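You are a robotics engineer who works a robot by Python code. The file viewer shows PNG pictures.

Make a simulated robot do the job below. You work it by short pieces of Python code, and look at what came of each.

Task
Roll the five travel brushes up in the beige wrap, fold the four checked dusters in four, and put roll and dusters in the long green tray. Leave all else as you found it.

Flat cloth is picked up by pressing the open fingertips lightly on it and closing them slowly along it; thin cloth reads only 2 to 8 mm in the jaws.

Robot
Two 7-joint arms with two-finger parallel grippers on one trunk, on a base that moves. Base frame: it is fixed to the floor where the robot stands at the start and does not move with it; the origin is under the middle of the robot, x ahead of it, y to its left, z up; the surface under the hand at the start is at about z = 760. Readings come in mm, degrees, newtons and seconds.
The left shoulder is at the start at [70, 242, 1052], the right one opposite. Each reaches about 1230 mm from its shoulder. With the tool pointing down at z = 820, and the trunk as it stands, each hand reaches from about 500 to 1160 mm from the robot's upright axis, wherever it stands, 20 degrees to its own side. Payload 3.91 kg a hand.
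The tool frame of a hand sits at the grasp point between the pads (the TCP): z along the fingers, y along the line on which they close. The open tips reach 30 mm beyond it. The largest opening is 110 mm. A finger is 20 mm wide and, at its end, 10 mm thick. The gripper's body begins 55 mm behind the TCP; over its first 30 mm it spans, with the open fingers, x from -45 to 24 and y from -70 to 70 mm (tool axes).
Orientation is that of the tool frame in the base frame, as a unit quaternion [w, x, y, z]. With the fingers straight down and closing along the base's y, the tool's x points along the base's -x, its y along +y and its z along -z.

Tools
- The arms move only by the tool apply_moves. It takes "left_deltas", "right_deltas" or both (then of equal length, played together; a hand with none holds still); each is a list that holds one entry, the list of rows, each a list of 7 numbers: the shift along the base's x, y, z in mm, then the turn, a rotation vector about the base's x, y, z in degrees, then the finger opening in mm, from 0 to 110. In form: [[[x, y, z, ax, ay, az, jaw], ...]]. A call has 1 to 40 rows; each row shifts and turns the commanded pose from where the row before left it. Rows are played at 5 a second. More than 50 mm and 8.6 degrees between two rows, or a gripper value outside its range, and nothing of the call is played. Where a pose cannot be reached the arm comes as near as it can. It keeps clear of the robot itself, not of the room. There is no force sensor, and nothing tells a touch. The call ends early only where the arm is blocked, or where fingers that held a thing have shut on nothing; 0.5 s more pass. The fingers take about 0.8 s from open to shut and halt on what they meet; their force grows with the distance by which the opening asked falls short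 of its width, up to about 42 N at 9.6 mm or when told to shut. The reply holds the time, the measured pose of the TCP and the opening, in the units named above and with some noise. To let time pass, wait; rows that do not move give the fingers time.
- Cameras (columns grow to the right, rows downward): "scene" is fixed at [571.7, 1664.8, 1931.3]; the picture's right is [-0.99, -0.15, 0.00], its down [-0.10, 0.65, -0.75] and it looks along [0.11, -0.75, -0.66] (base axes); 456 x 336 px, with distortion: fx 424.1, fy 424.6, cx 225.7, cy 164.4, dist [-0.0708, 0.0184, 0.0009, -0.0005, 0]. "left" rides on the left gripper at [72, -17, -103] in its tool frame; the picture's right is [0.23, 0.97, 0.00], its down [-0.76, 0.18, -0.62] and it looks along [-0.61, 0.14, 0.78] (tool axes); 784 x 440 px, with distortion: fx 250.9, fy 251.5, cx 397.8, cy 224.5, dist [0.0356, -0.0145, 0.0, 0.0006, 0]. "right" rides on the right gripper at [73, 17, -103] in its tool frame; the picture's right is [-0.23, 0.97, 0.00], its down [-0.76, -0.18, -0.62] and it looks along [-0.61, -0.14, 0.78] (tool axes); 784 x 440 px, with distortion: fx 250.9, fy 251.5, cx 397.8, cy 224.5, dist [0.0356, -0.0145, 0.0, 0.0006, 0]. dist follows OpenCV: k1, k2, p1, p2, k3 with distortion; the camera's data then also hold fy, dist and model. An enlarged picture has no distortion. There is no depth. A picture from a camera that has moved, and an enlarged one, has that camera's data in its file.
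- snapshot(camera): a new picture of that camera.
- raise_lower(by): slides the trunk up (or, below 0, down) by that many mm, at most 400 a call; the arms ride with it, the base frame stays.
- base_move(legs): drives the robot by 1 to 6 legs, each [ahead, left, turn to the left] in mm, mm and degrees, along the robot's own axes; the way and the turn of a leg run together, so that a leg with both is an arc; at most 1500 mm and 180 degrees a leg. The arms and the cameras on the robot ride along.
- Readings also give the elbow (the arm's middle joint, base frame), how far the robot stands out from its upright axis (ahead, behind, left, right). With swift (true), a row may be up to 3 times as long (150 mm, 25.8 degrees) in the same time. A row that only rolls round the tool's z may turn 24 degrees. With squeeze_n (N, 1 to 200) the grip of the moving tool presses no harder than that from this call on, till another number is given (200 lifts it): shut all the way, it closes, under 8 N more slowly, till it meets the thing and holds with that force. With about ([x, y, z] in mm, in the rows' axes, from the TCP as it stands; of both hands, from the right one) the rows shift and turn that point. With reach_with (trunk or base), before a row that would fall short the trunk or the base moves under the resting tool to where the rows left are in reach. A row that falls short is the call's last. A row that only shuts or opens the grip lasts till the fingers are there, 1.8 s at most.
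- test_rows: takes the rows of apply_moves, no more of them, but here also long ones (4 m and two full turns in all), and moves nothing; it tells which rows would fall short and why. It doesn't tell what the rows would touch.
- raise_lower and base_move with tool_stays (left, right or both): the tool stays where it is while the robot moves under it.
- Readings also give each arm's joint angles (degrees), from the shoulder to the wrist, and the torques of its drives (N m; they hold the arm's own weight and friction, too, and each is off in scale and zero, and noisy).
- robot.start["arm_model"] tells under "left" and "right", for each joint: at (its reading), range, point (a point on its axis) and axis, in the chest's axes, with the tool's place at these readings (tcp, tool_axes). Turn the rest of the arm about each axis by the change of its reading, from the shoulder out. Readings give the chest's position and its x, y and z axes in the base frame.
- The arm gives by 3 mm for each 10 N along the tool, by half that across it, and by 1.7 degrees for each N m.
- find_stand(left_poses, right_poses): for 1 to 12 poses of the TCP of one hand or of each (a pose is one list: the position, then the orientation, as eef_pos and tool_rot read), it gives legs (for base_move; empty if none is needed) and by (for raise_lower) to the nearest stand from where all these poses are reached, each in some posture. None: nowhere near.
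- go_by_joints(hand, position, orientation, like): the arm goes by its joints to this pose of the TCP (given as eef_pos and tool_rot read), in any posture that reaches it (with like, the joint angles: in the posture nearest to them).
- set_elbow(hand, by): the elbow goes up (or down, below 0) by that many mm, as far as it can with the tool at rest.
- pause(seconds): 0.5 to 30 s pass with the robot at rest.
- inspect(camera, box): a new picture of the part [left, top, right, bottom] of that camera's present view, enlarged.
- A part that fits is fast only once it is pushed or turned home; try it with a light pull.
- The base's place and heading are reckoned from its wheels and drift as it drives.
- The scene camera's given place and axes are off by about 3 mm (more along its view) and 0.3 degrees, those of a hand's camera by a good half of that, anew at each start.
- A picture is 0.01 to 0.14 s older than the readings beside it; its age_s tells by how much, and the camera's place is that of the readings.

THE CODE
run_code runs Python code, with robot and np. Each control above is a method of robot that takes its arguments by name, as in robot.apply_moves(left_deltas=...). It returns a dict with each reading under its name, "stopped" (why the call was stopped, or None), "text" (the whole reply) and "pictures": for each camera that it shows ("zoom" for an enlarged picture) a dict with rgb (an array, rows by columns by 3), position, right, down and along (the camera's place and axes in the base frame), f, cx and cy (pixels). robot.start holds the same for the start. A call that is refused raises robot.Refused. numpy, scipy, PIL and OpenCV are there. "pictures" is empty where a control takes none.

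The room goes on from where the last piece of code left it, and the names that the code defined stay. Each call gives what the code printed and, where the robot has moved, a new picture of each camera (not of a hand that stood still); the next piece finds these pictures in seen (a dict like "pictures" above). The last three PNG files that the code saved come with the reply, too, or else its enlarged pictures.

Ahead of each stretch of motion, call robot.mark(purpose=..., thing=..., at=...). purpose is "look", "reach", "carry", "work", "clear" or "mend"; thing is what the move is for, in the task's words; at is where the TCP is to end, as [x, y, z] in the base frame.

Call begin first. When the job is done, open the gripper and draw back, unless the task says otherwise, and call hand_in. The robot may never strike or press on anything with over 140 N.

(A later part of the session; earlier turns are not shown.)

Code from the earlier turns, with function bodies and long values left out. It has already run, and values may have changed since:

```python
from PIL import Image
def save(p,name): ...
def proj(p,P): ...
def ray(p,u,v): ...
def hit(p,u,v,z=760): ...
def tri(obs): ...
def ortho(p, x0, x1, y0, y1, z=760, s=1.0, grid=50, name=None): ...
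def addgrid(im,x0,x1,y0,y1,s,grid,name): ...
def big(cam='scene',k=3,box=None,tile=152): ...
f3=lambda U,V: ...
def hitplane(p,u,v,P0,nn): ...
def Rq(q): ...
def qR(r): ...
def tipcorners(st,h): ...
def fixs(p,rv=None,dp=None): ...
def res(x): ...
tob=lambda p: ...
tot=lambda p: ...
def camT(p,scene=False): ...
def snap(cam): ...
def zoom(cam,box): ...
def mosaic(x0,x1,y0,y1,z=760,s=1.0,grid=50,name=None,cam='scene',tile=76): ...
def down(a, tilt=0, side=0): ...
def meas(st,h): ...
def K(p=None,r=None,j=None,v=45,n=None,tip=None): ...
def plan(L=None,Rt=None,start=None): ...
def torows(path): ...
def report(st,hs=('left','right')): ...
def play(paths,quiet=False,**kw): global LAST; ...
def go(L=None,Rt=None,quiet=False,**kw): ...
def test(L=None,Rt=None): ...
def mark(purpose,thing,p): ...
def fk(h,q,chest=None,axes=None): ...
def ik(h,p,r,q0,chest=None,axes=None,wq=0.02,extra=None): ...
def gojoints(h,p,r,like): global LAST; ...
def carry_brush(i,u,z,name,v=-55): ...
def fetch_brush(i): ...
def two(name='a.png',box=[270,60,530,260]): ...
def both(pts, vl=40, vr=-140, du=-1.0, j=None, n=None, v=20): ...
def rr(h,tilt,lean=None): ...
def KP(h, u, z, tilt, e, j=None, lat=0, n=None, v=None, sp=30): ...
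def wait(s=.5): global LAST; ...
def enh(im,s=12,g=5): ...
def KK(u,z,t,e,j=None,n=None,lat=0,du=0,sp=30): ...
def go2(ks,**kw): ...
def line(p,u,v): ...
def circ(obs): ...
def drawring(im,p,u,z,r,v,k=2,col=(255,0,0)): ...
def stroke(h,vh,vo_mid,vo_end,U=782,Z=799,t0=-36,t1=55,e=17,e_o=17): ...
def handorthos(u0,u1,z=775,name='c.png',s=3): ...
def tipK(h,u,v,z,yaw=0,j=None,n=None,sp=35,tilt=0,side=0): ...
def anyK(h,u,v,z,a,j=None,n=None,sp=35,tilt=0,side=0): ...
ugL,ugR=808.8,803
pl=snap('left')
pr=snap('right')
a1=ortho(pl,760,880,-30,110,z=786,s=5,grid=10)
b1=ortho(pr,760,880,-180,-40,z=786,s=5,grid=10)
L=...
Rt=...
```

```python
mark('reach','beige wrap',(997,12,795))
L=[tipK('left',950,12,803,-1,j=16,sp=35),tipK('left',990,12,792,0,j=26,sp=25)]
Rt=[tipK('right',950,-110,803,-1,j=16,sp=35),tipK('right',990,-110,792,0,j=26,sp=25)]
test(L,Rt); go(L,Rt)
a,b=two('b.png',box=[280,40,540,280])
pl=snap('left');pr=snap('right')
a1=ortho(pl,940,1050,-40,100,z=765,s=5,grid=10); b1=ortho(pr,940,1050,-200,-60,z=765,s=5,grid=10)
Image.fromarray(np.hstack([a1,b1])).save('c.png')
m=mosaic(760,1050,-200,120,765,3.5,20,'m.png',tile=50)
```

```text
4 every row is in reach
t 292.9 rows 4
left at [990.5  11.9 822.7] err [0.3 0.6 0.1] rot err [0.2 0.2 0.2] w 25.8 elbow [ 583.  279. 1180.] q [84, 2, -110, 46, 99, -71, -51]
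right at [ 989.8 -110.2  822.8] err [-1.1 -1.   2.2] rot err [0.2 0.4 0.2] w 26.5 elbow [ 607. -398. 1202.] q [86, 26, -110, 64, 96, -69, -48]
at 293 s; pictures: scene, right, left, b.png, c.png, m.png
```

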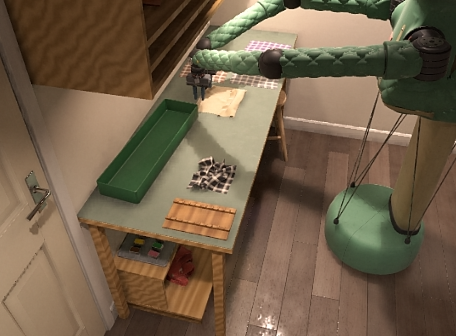

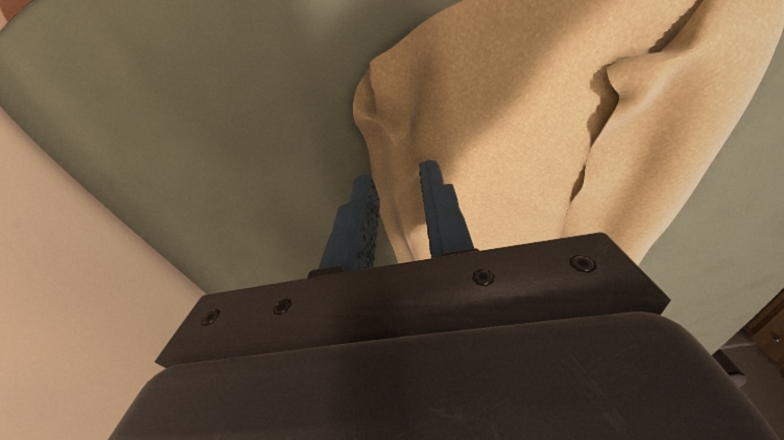

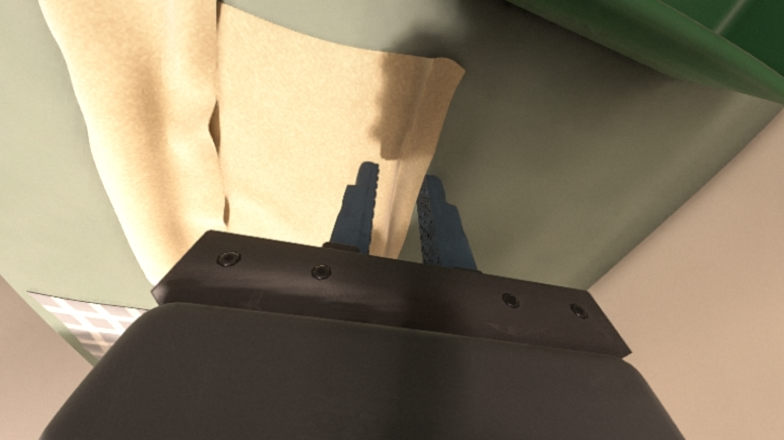

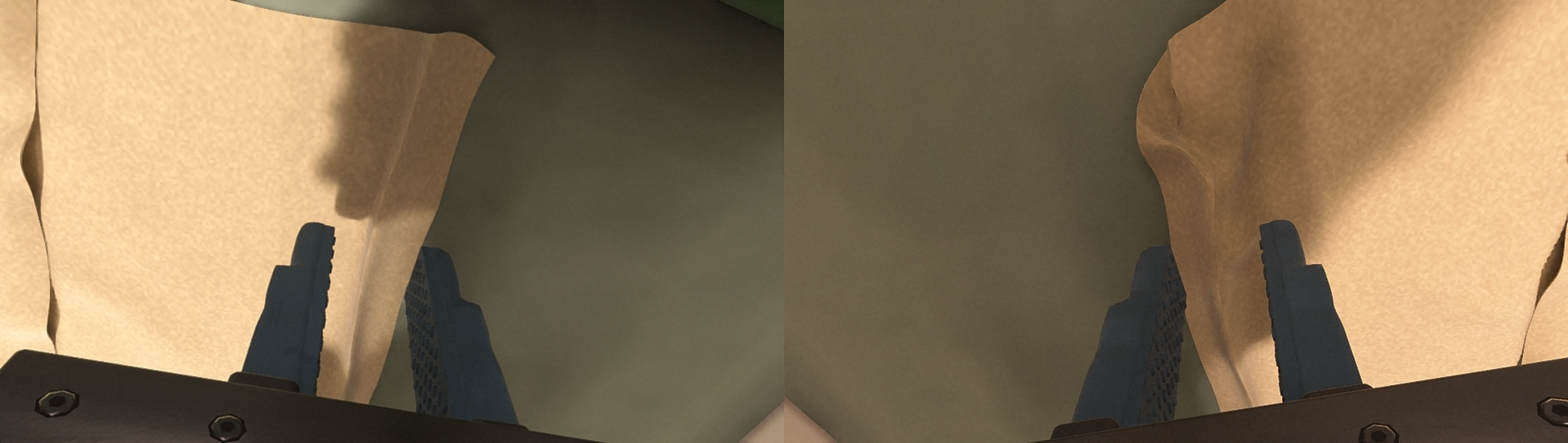

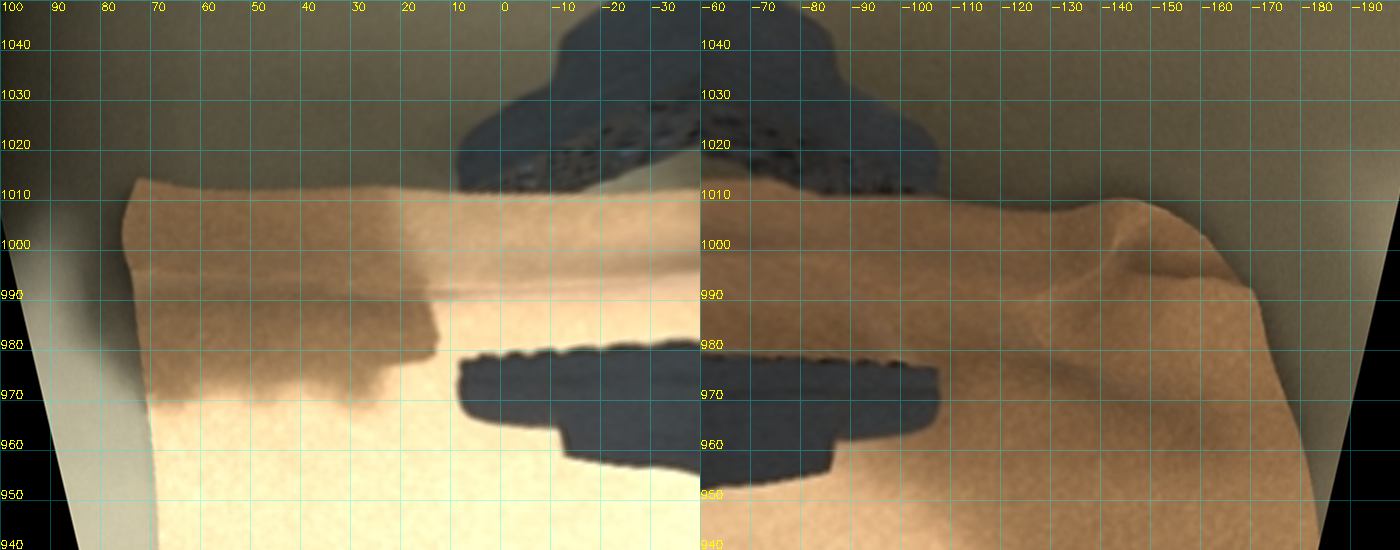

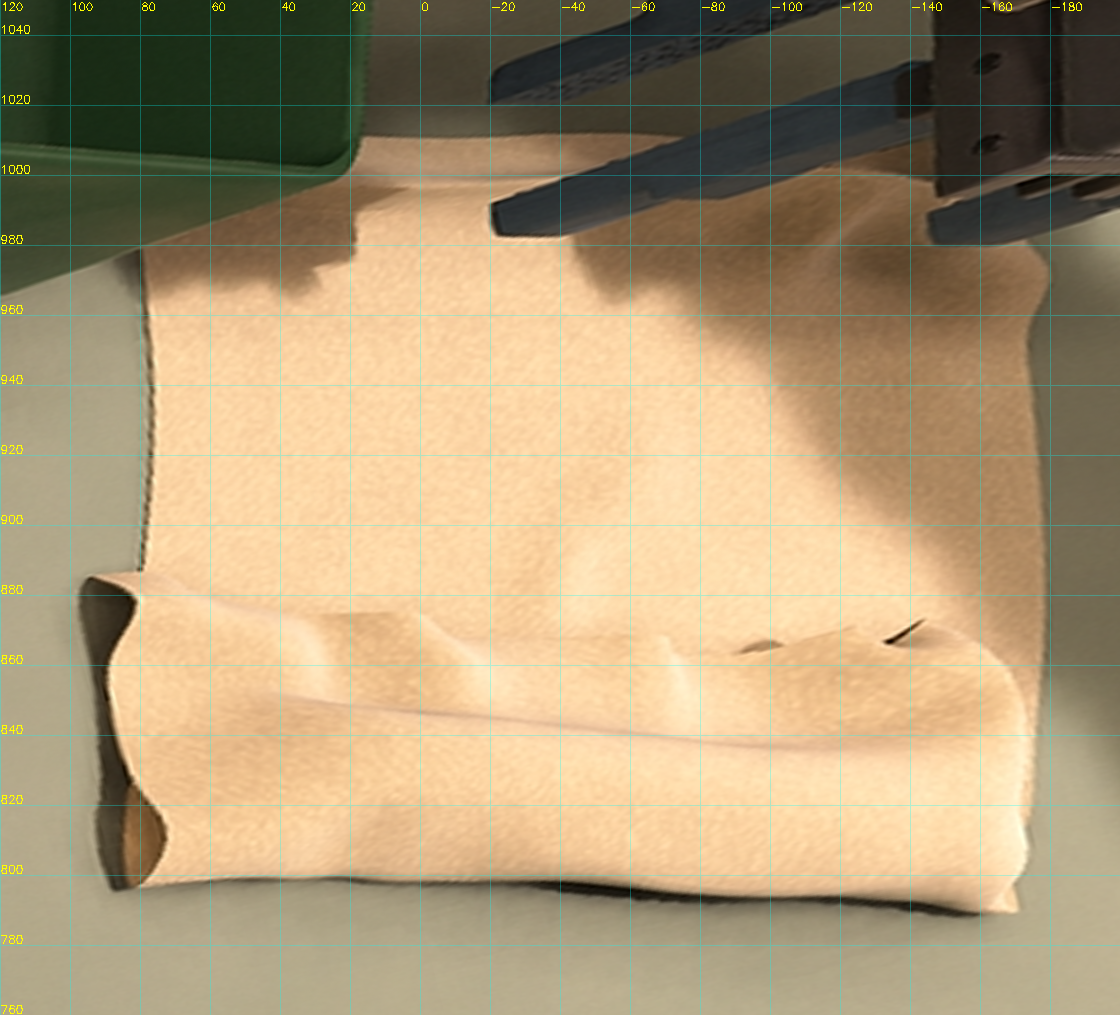

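```python
mark('reach','beige wrap',(990,12,795))
go([tipK('left',994,12,764.5,0,j=42,sp=12)],[tipK('right',993,-108,763.5,0,j=42,sp=12)],quiet=True)
go([tipK('left',990,12,764.5,0,j=2.2,n=6)],[tipK('right',989,-108,763.5,0,j=2.2,n=6)])
a,b=two('b.png',box=[280,40,540,280])
mark('work','beige wrap',(720,12,815))
go([tipK('left',975,12,790,0,tilt=-4,sp=12)],[tipK('right',973,-108,789,0,tilt=-4,sp=12)])
a,b=two('c.png',box=[200,10,600,280])
```

```text
t 302.2 rows 6
left at [990.7  11.2 794.5] err [ 0.5 -0.1 -0.6] rot err [-0.   0.2  0.2] w 2.4 elbow [ 580.  270. 1158.] q [81, 1, -109, 44, 98, -70, -52]
right at [ 988.6 -107.9  794. ] err [-1.3 -0.7  1.9] rot err [0.2 0.  0.2] w 2.4 elbow [ 607. -391. 1183.] q [84, 26, -109, 62, 95, -67, -48]
t 303.4 rows 3
left at [973.5  11.4 819.8] err [ 0.3  0.1 -0.7] rot err [0.1 0.  0.1] w 2.4 elbow [ 582.  309. 1193.] q [85, 5, -112, 54, 96, -66, -45]
right at [ 970.5 -108.4  819.3] err [-1.3 -1.2  1.8] rot err [0.4 0.2 0.2] w 2.4 elbow [ 600. -419. 1210.] q [87, 29, -111, 71, 92, -64, -42]
at 303 s; pictures: scene, right, left, b.png, c.png
```

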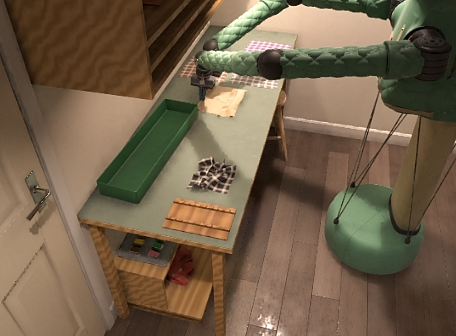

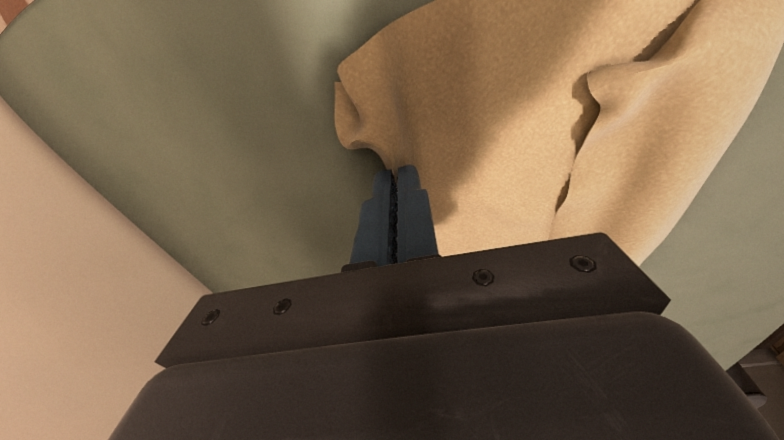

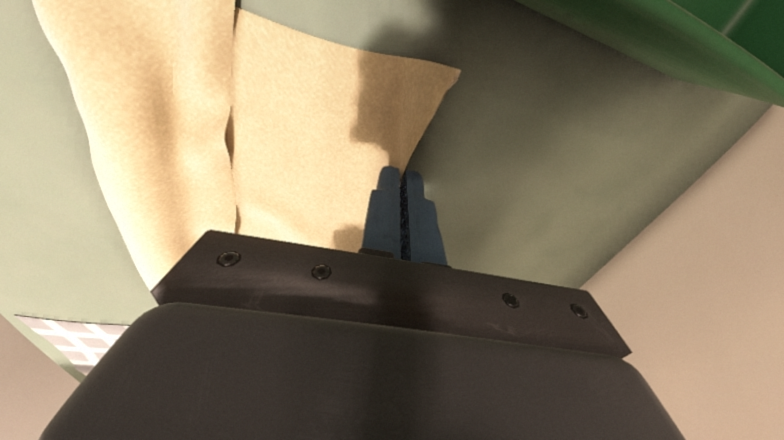

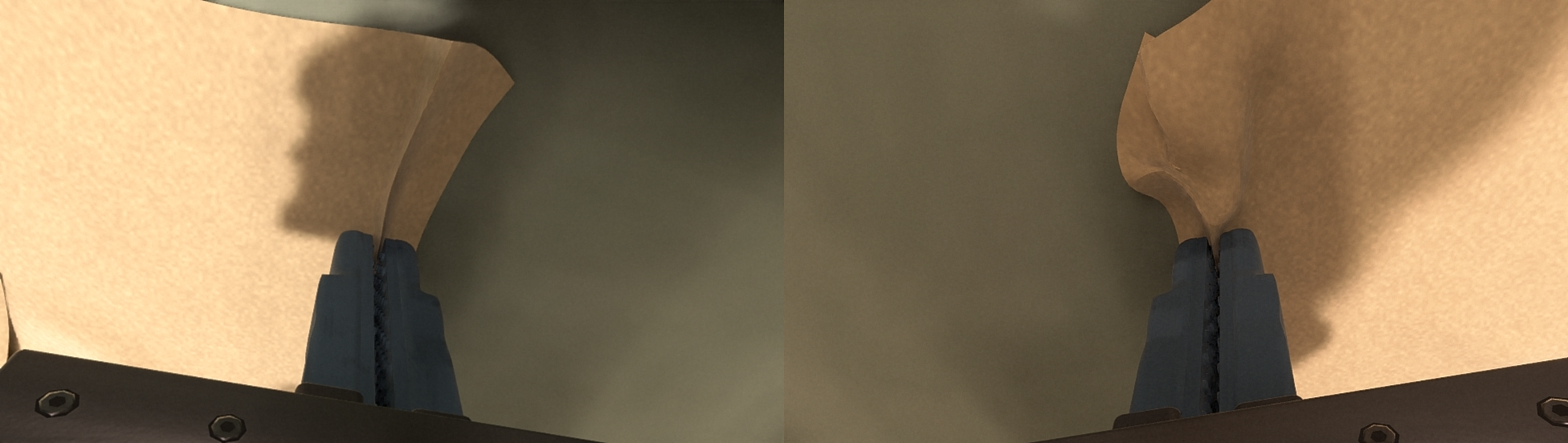

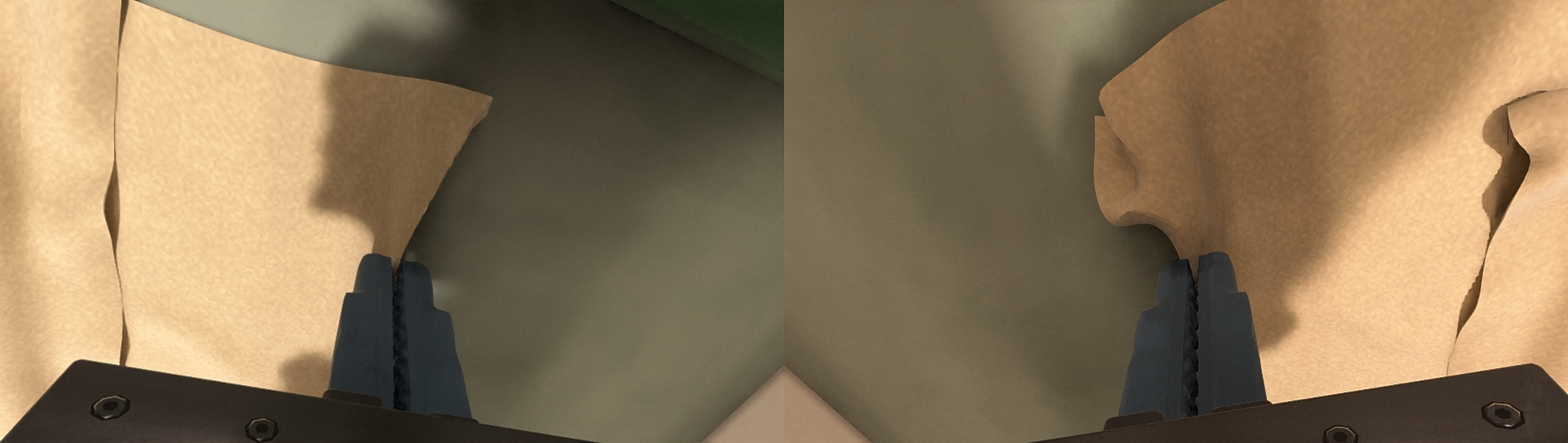

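```python
path=[(930,835,-12),(865,860,-20),(800,845,-27),(752,808,-32)]
L=[tipK('left',u,12,z,-2,tilt=t,sp=22) for u,z,t in path]
Rt=[tipK('right',u-(2+3*i),-108,z,-2,tilt=t,sp=22) for i,(u,z,t) in enumerate(path)]
test(L,Rt); go(L,Rt)
a,b=two('c.png',box=[250,10,650,280])
m=mosaic(700,920,-200,120,772,3.5,20,'m.png',tile=50)
```

```text
13 every row is in reach
t 307.1 rows 13
left at [735.9  10.8 833.8] err [-0.4 -0.5 -0.2] rot err [ 0.1 -0.   0.1] w 2.4 elbow [ 557.  433. 1263.] q [93, 18, -123, 108, 45, -62, 13]
right at [ 724.9 -108.3  834.6] err [-1.1 -1.1  2.6] rot err [-0.   0.3 -0.1] w 2.4 elbow [ 536. -547. 1230.] q [90, 44, -120, 119, 38, -66, 12]
at 307 s; pictures: scene, right, left, c.png, m.png
```

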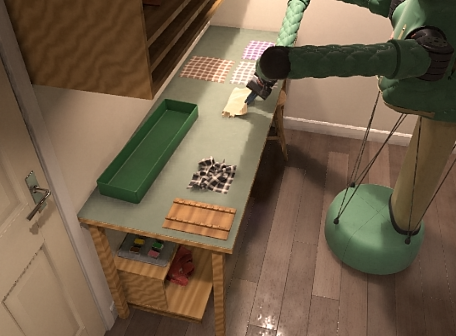

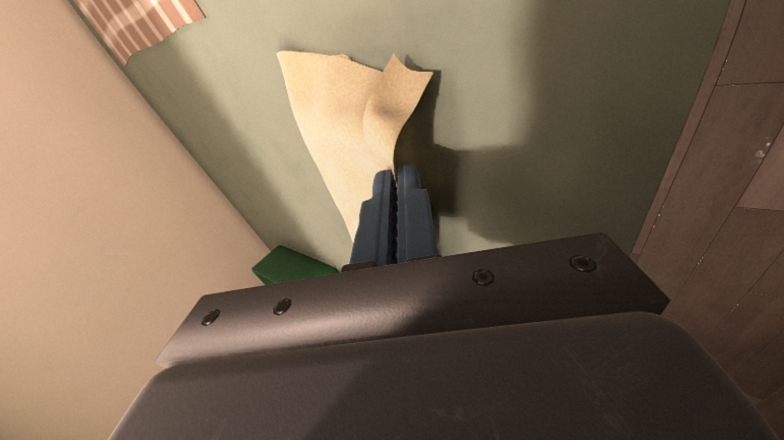

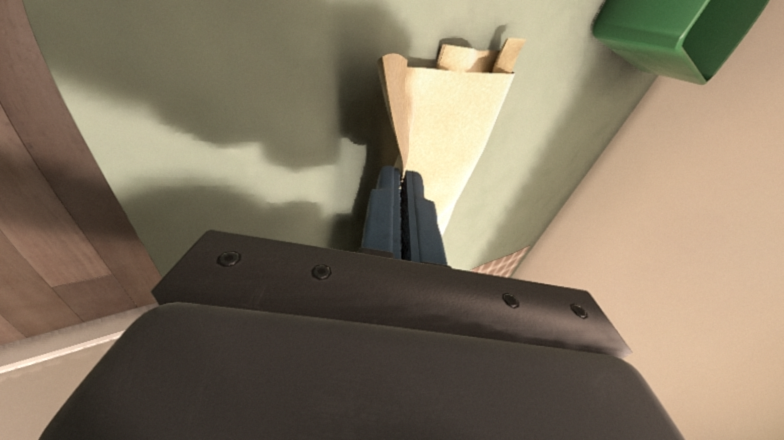

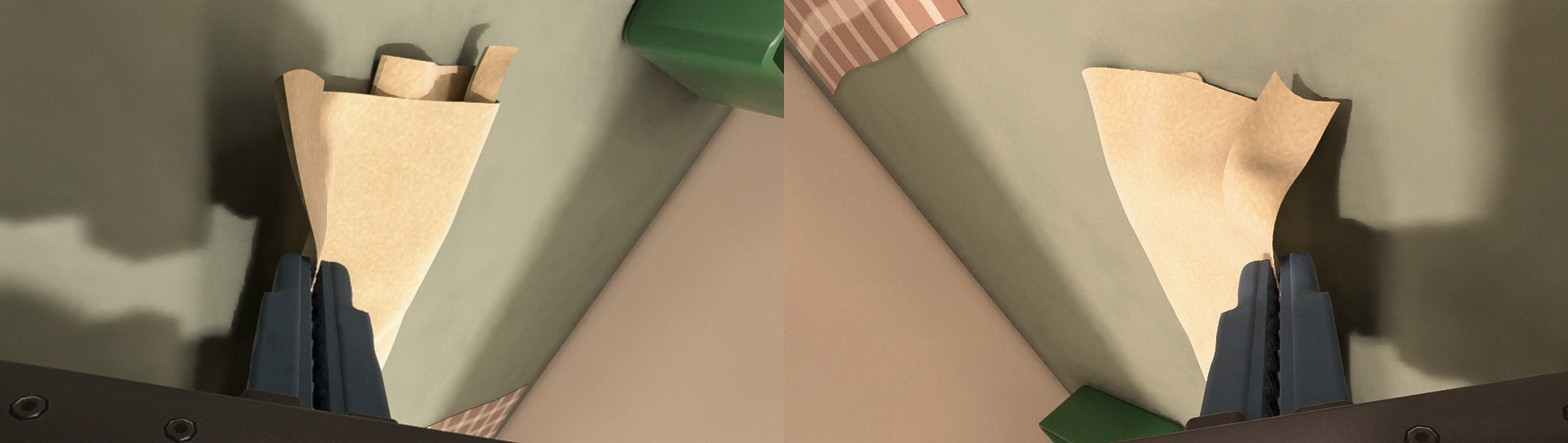

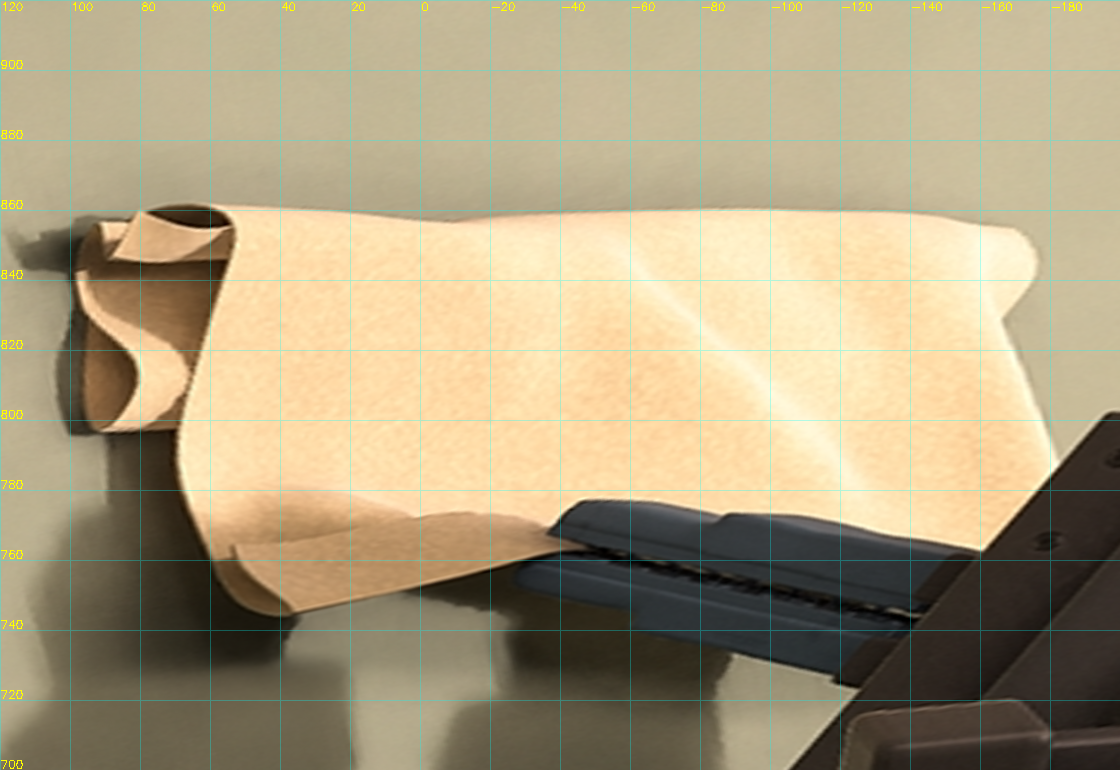

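```python
go([tipK('left',722,14,783,-2,tilt=-32,sp=9)],[tipK('right',703,-106,783,-2,tilt=-32,sp=9)])
a,b=two('c.png',box=[250,10,650,280])
m=mosaic(680,900,-200,120,772,3.5,20,'m.png',tile=50)
```

```text
t 309.0 rows 6
left at [706.1  12.8 809.2] err [-0.2 -0.5  0.2] rot err [ 0.1 -0.   0.1] w 2.4 elbow [ 556.  433. 1246.] q [92, 18, -124, 110, 42, -64, 16]
right at [ 687.  -106.1  808.9] err [-1.  -0.9  1.9] rot err [-0.   0.3 -0.1] w 2.4 elbow [ 533. -547. 1208.] q [86, 44, -120, 122, 34, -68, 16]
at 310 s; pictures: scene, right, left, c.png, m.png
```

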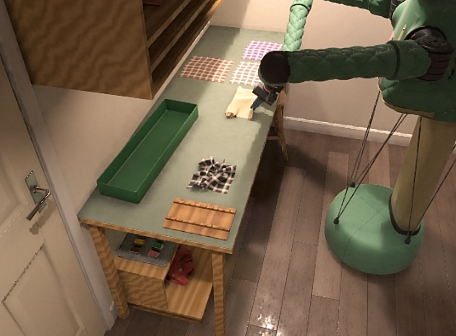

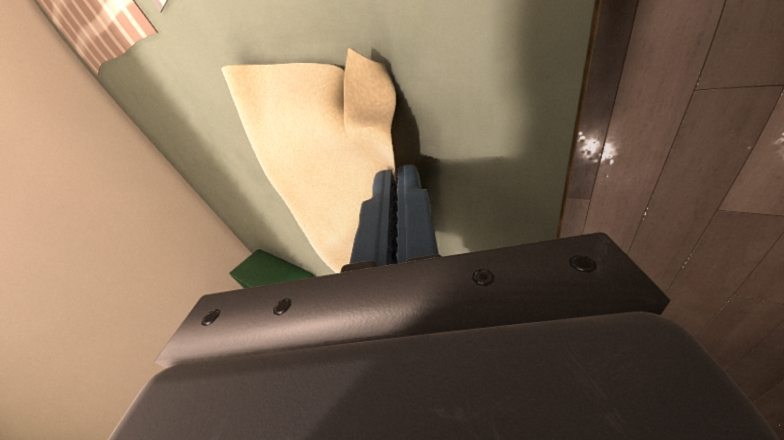

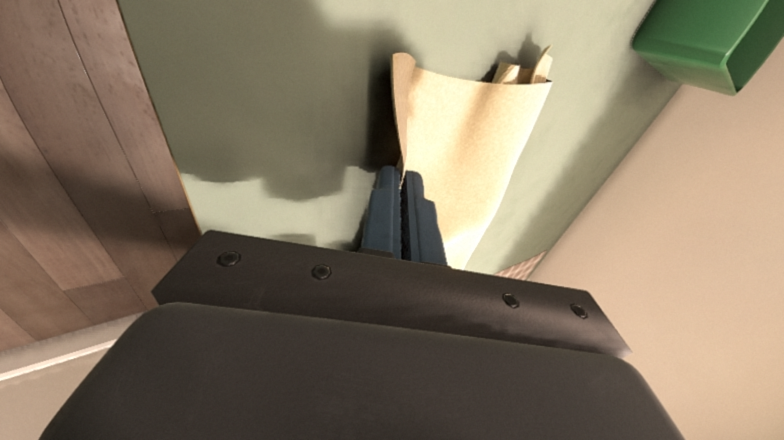

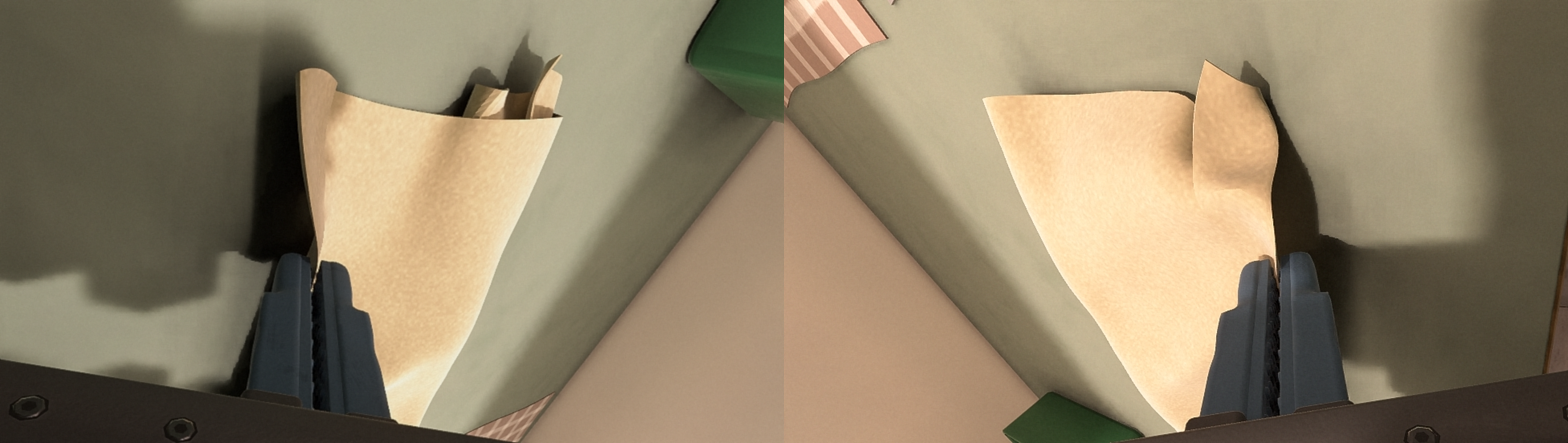

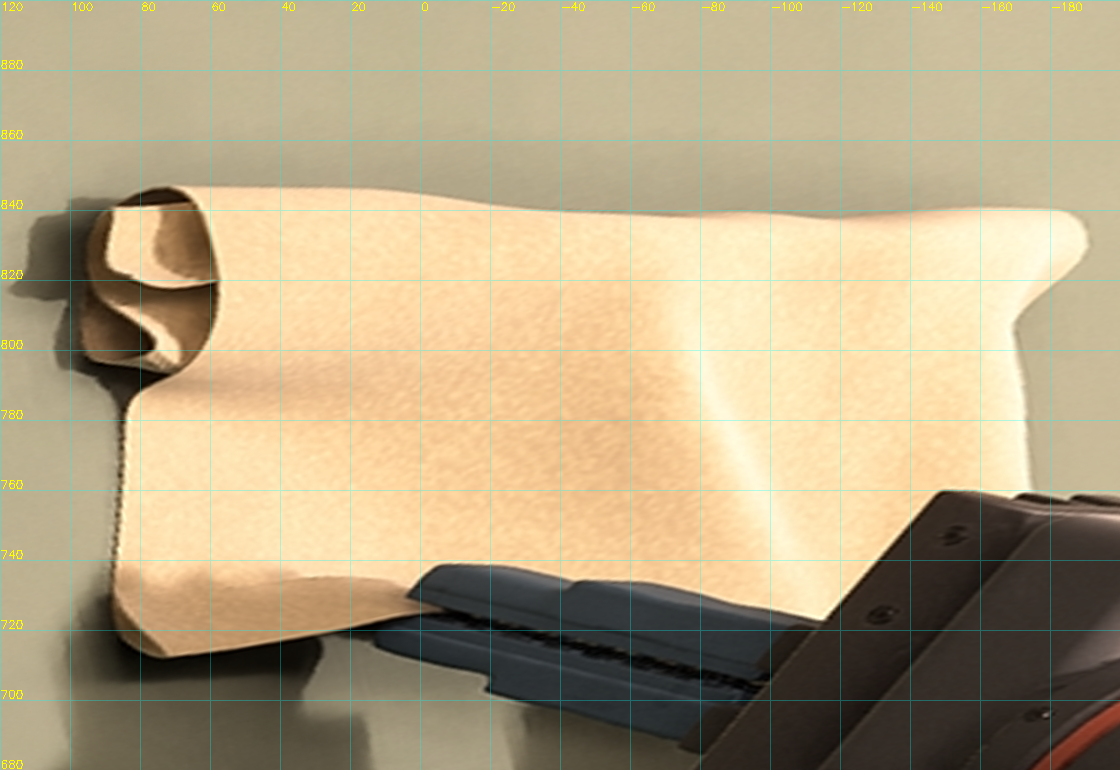

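```python
mark('work','beige wrap',(710,14,797))
go([tipK('left',718,14,768,-2,tilt=-20,sp=8)],[tipK('right',705,-106,768,-2,tilt=-20,sp=8)],quiet=True)
mark('clear','beige wrap',(680,14,815))
L=[tipK('left',714,14,767,-2,tilt=-10,j=14,n=2),tipK('left',684,14,767,-2,tilt=0,j=18,sp=12),tipK('left',680,14,790,-2,j=24,sp=20)]
Rt=[tipK('right',701,-106,767,-2,tilt=-10,j=14,n=2),tipK('right',671,-106,767,-2,tilt=0,j=18,sp=12),tipK('right',667,-106,790,-2,j=24,sp=20)]
go(L,Rt,quiet=True)
mark('reach','beige wrap',(819,8,835))
go([tipK('left',750,12,812,-3,j=45),tipK('left',818,8,805,-3,j=64,sp=30)],[tipK('right',742,-108,812,-3,j=45),tipK('right',812,-112,805,-3,j=64,sp=30)])
a,b=two('c.png',box=[200,10,600,280])
pl=snap('left');pr=snap('right')
a1=ortho(pl,670,870,-40,110,z=772,s=4,grid=10); b1=ortho(pr,670,870,-210,-60,z=772,s=4,grid=10)
Image.fromarray(np.hstack([a1,b1])).save('b.png')
m=mosaic(660,880,-200,120,772,3.5,20,'m.png',tile=50)
```

```text
t 315.2 rows 5
left at [816.9   7.3 835.6] err [-1.3  0.   0. ] rot err [ 0.1 -0.1  0.2] w 63.9 elbow [ 568.  394. 1249.] q [91, 14, -116, 84, 94, -64, -29]
right at [ 810.5 -111.9  835.1] err [-2.4 -0.7  1.5] rot err [-0.2 -0.   0.2] w 64.3 elbow [ 565. -499. 1248.] q [92, 38, -116, 96, 88, -65, -23]
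at 315 s; pictures: scene, right, left, c.png, b.png, m.png
```

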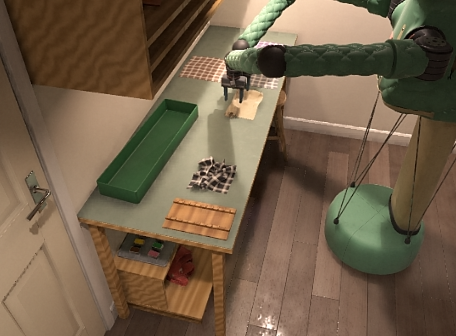

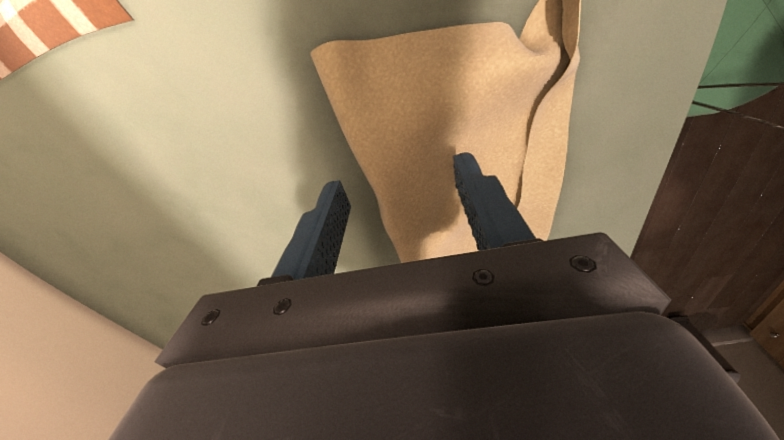

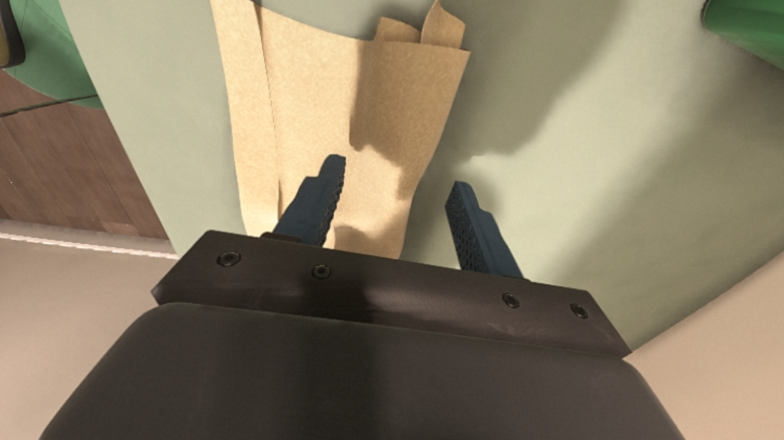

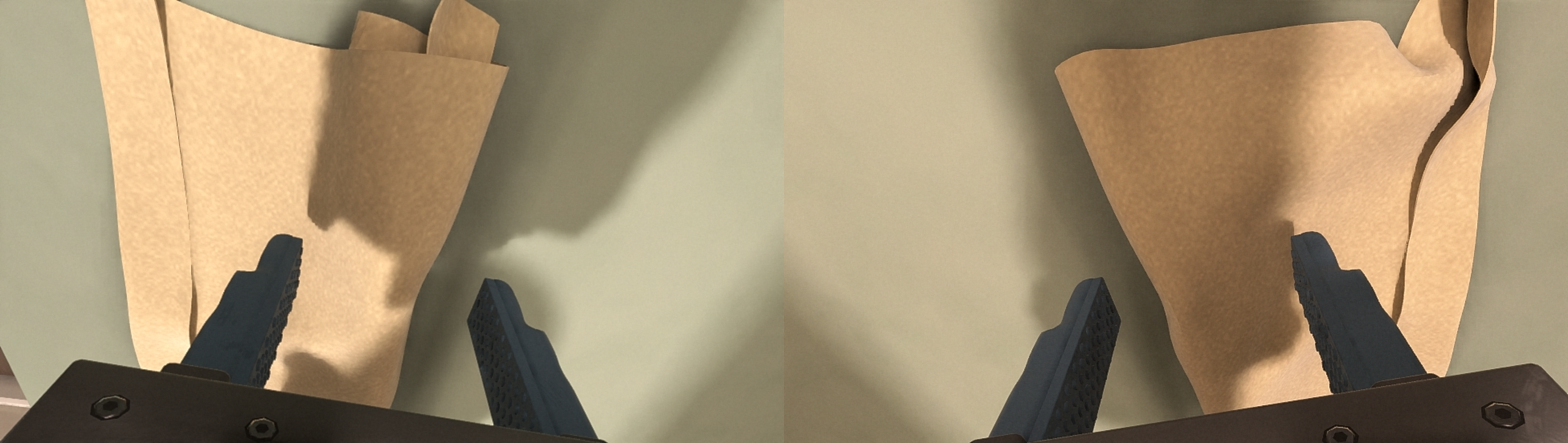

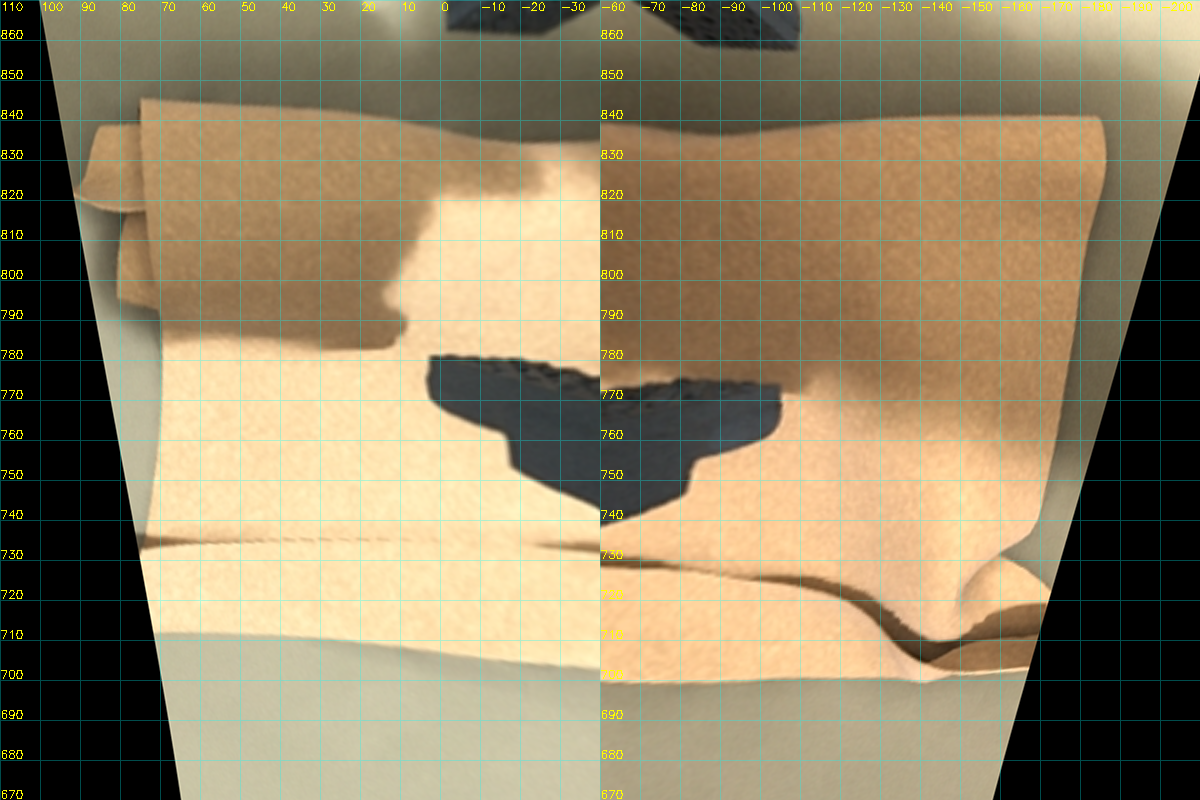

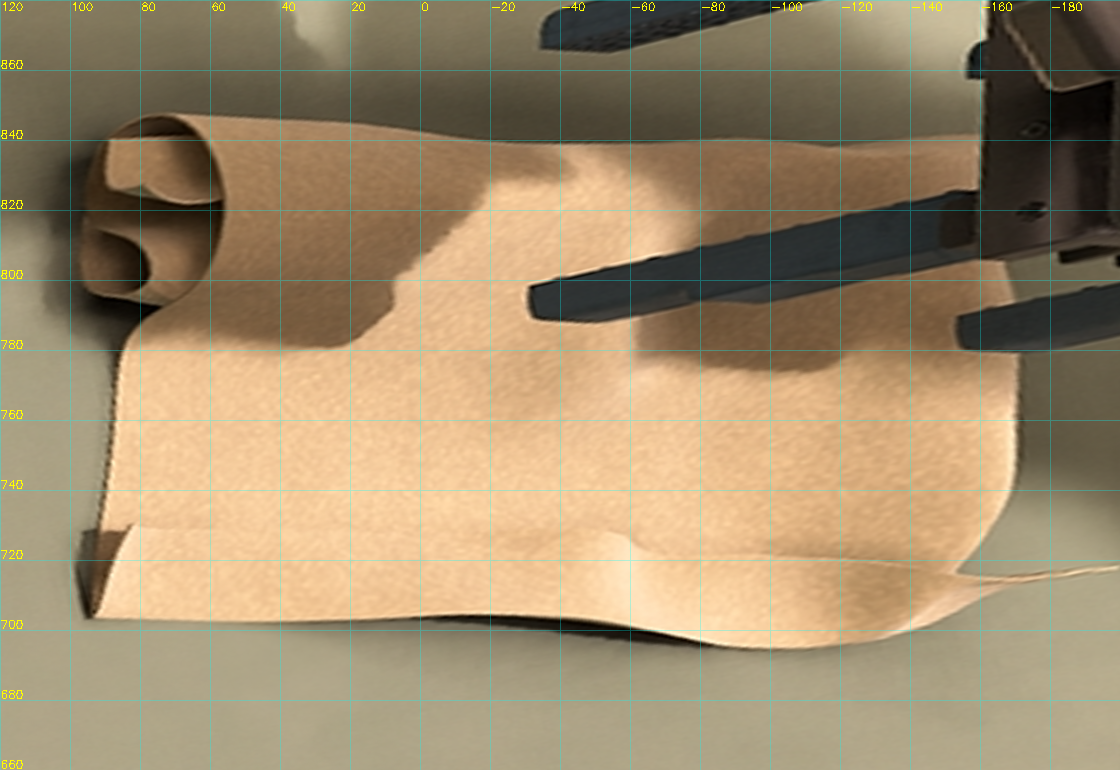

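```python
mark('work','beige wrap',(680,50,797))
pp=[(775,795,20,35),(753,775,0,18),(749,762.8,0,9),(740,762.8,0,6),(727,768,0,7),(695,768,0,11),(676,767,0,12),(690,795,14,20)]
L=[tipK('left',u,50,z,-3,j=j,sp=s) for u,z,j,s in pp]
Rt=[tipK('right',u-11,-100,z,-3,j=j,sp=s) for u,z,j,s in pp]
go(L,Rt,quiet=True)
mark('reach','beige wrap',(817,0,835))
go([tipK('left',750,25,812,-3,j=45),tipK('left',817,4,802,-3,j=66,sp=30)],[tipK('right',742,-108,812,-3,j=45),tipK('right',812,-116,802,-3,j=66,sp=30)])
pl=snap('left');pr=snap('right')
a1=ortho(pl,650,870,-40,110,z=765,s=4,grid=10); b1=ortho(pr,650,870,-210,-60,z=765,s=4,grid=10)
Image.fromarray(np.hstack([a1,b1])).save('b.png')
m=mosaic(640,880,-200,120,765,3.5,20,'m.png',tile=50)
```

```text
t 320.4 rows 5
left at [816.7   3.5 832.6] err [-0.5  0.2  0. ] rot err [0.2 0.  0.1] w 66.6 elbow [ 570.  390. 1247.] q [91, 13, -116, 84, 94, -64, -29]
right at [ 811.3 -116.4  832.5] err [-1.6 -1.2  1.9] rot err [0.2 0.  0.2] w 65.6 elbow [ 564. -502. 1247.] q [92, 38, -116, 96, 88, -64, -24]
at 321 s; pictures: scene, right, left, b.png, m.png
```

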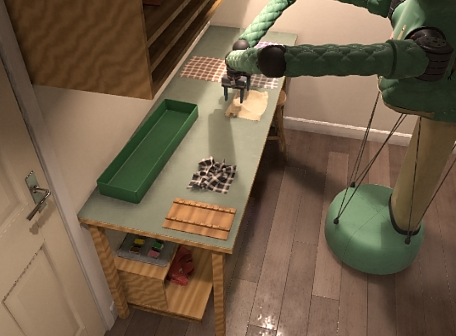

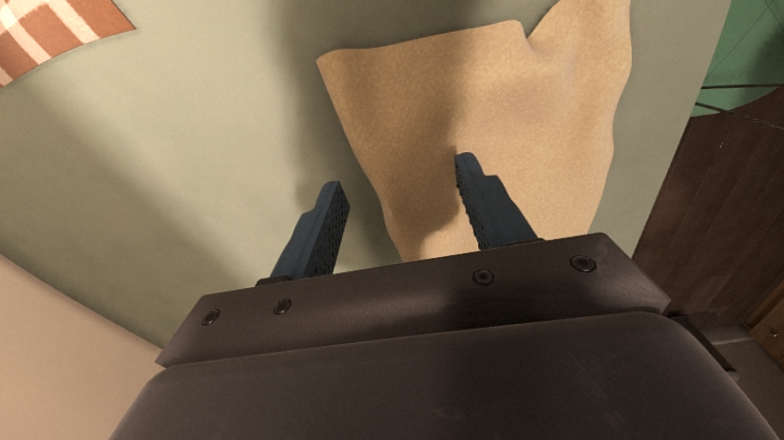

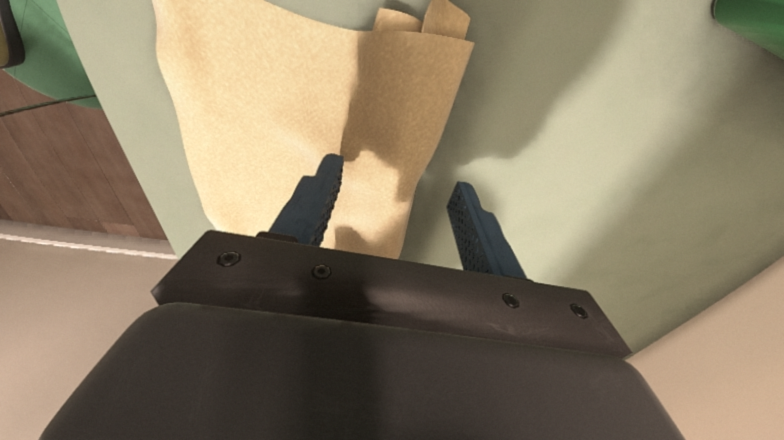

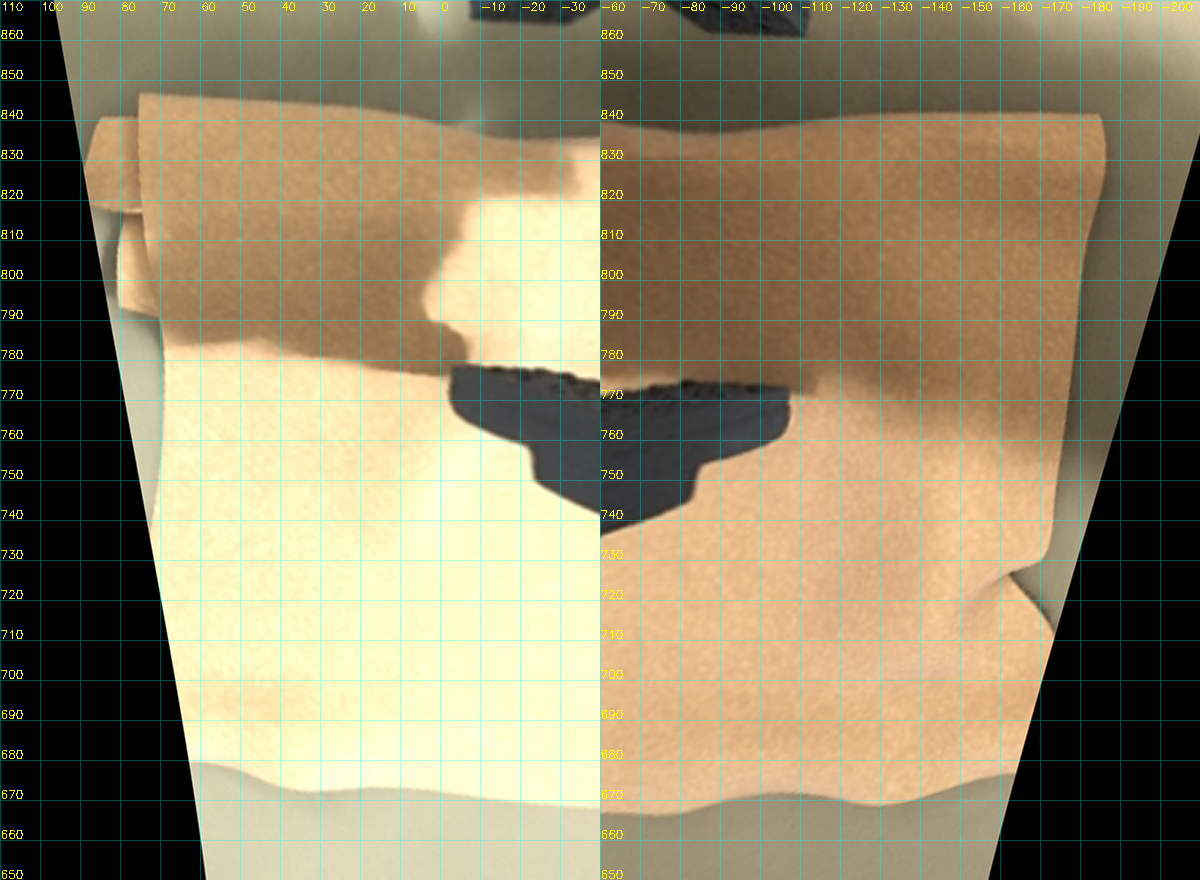

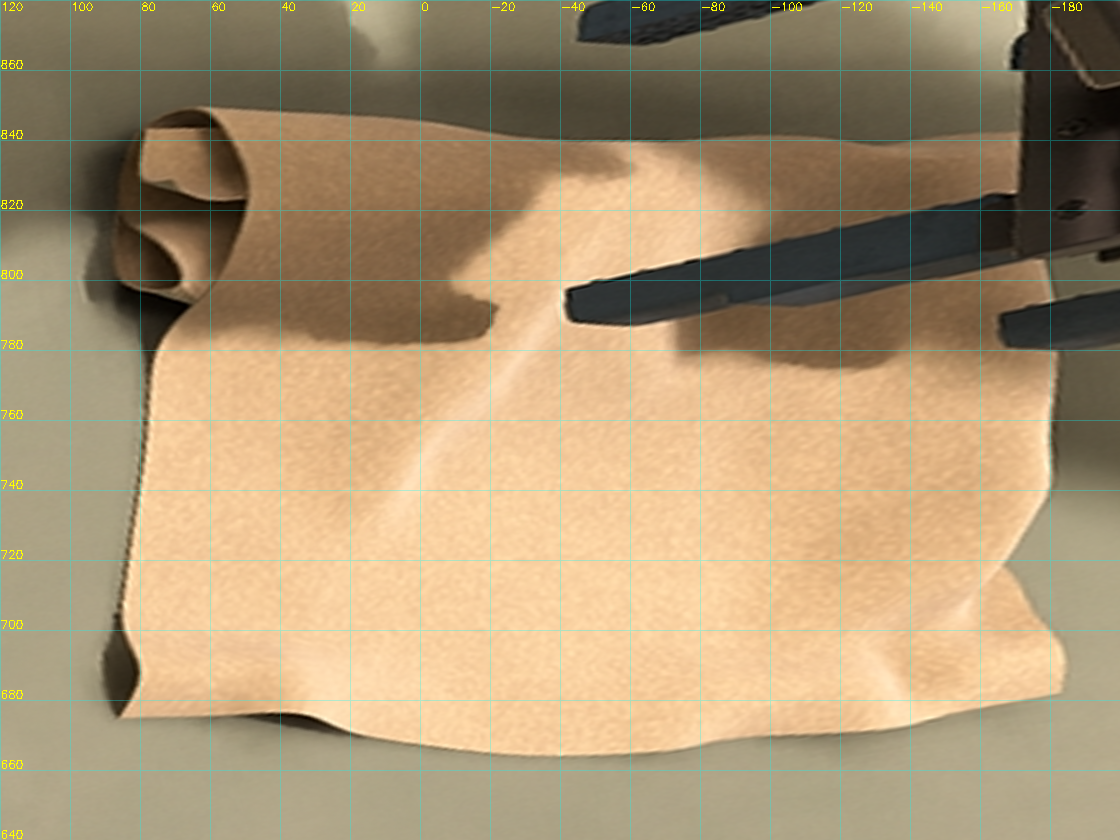

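```python
mark('reach','beige wrap',(820,8,793))
go([tipK('left',820,8,763.3,-3,j=66,sp=13)],[tipK('right',815,-110,763.3,-3,j=66,sp=13)],quiet=True)
go([K(j=28,n=1)],[K(j=28,n=1)],squeeze_n=10)
a,b=two('c.png',box=[200,0,600,280])
m=mosaic(700,880,-200,120,772,3.5,20,'m.png',tile=50)
```

```text
t 324.5 rows 1
left at [820.3   7.2 794.3] err [ 0.1 -0.1  0.4] rot err [0.1 0.4 0.1] w 34.0 elbow [ 570.  384. 1221.] q [89, 13, -117, 81, 93, -63, -30]
right at [ 814.7 -110.3  793.1] err [-1.2 -1.1  1.2] rot err [0.1 0.4 0.2] w 34.0 elbow [ 571. -487. 1225.] q [89, 37, -117, 94, 87, -62, -24]
at 326 s; pictures: scene, right, left, c.png, m.png
```

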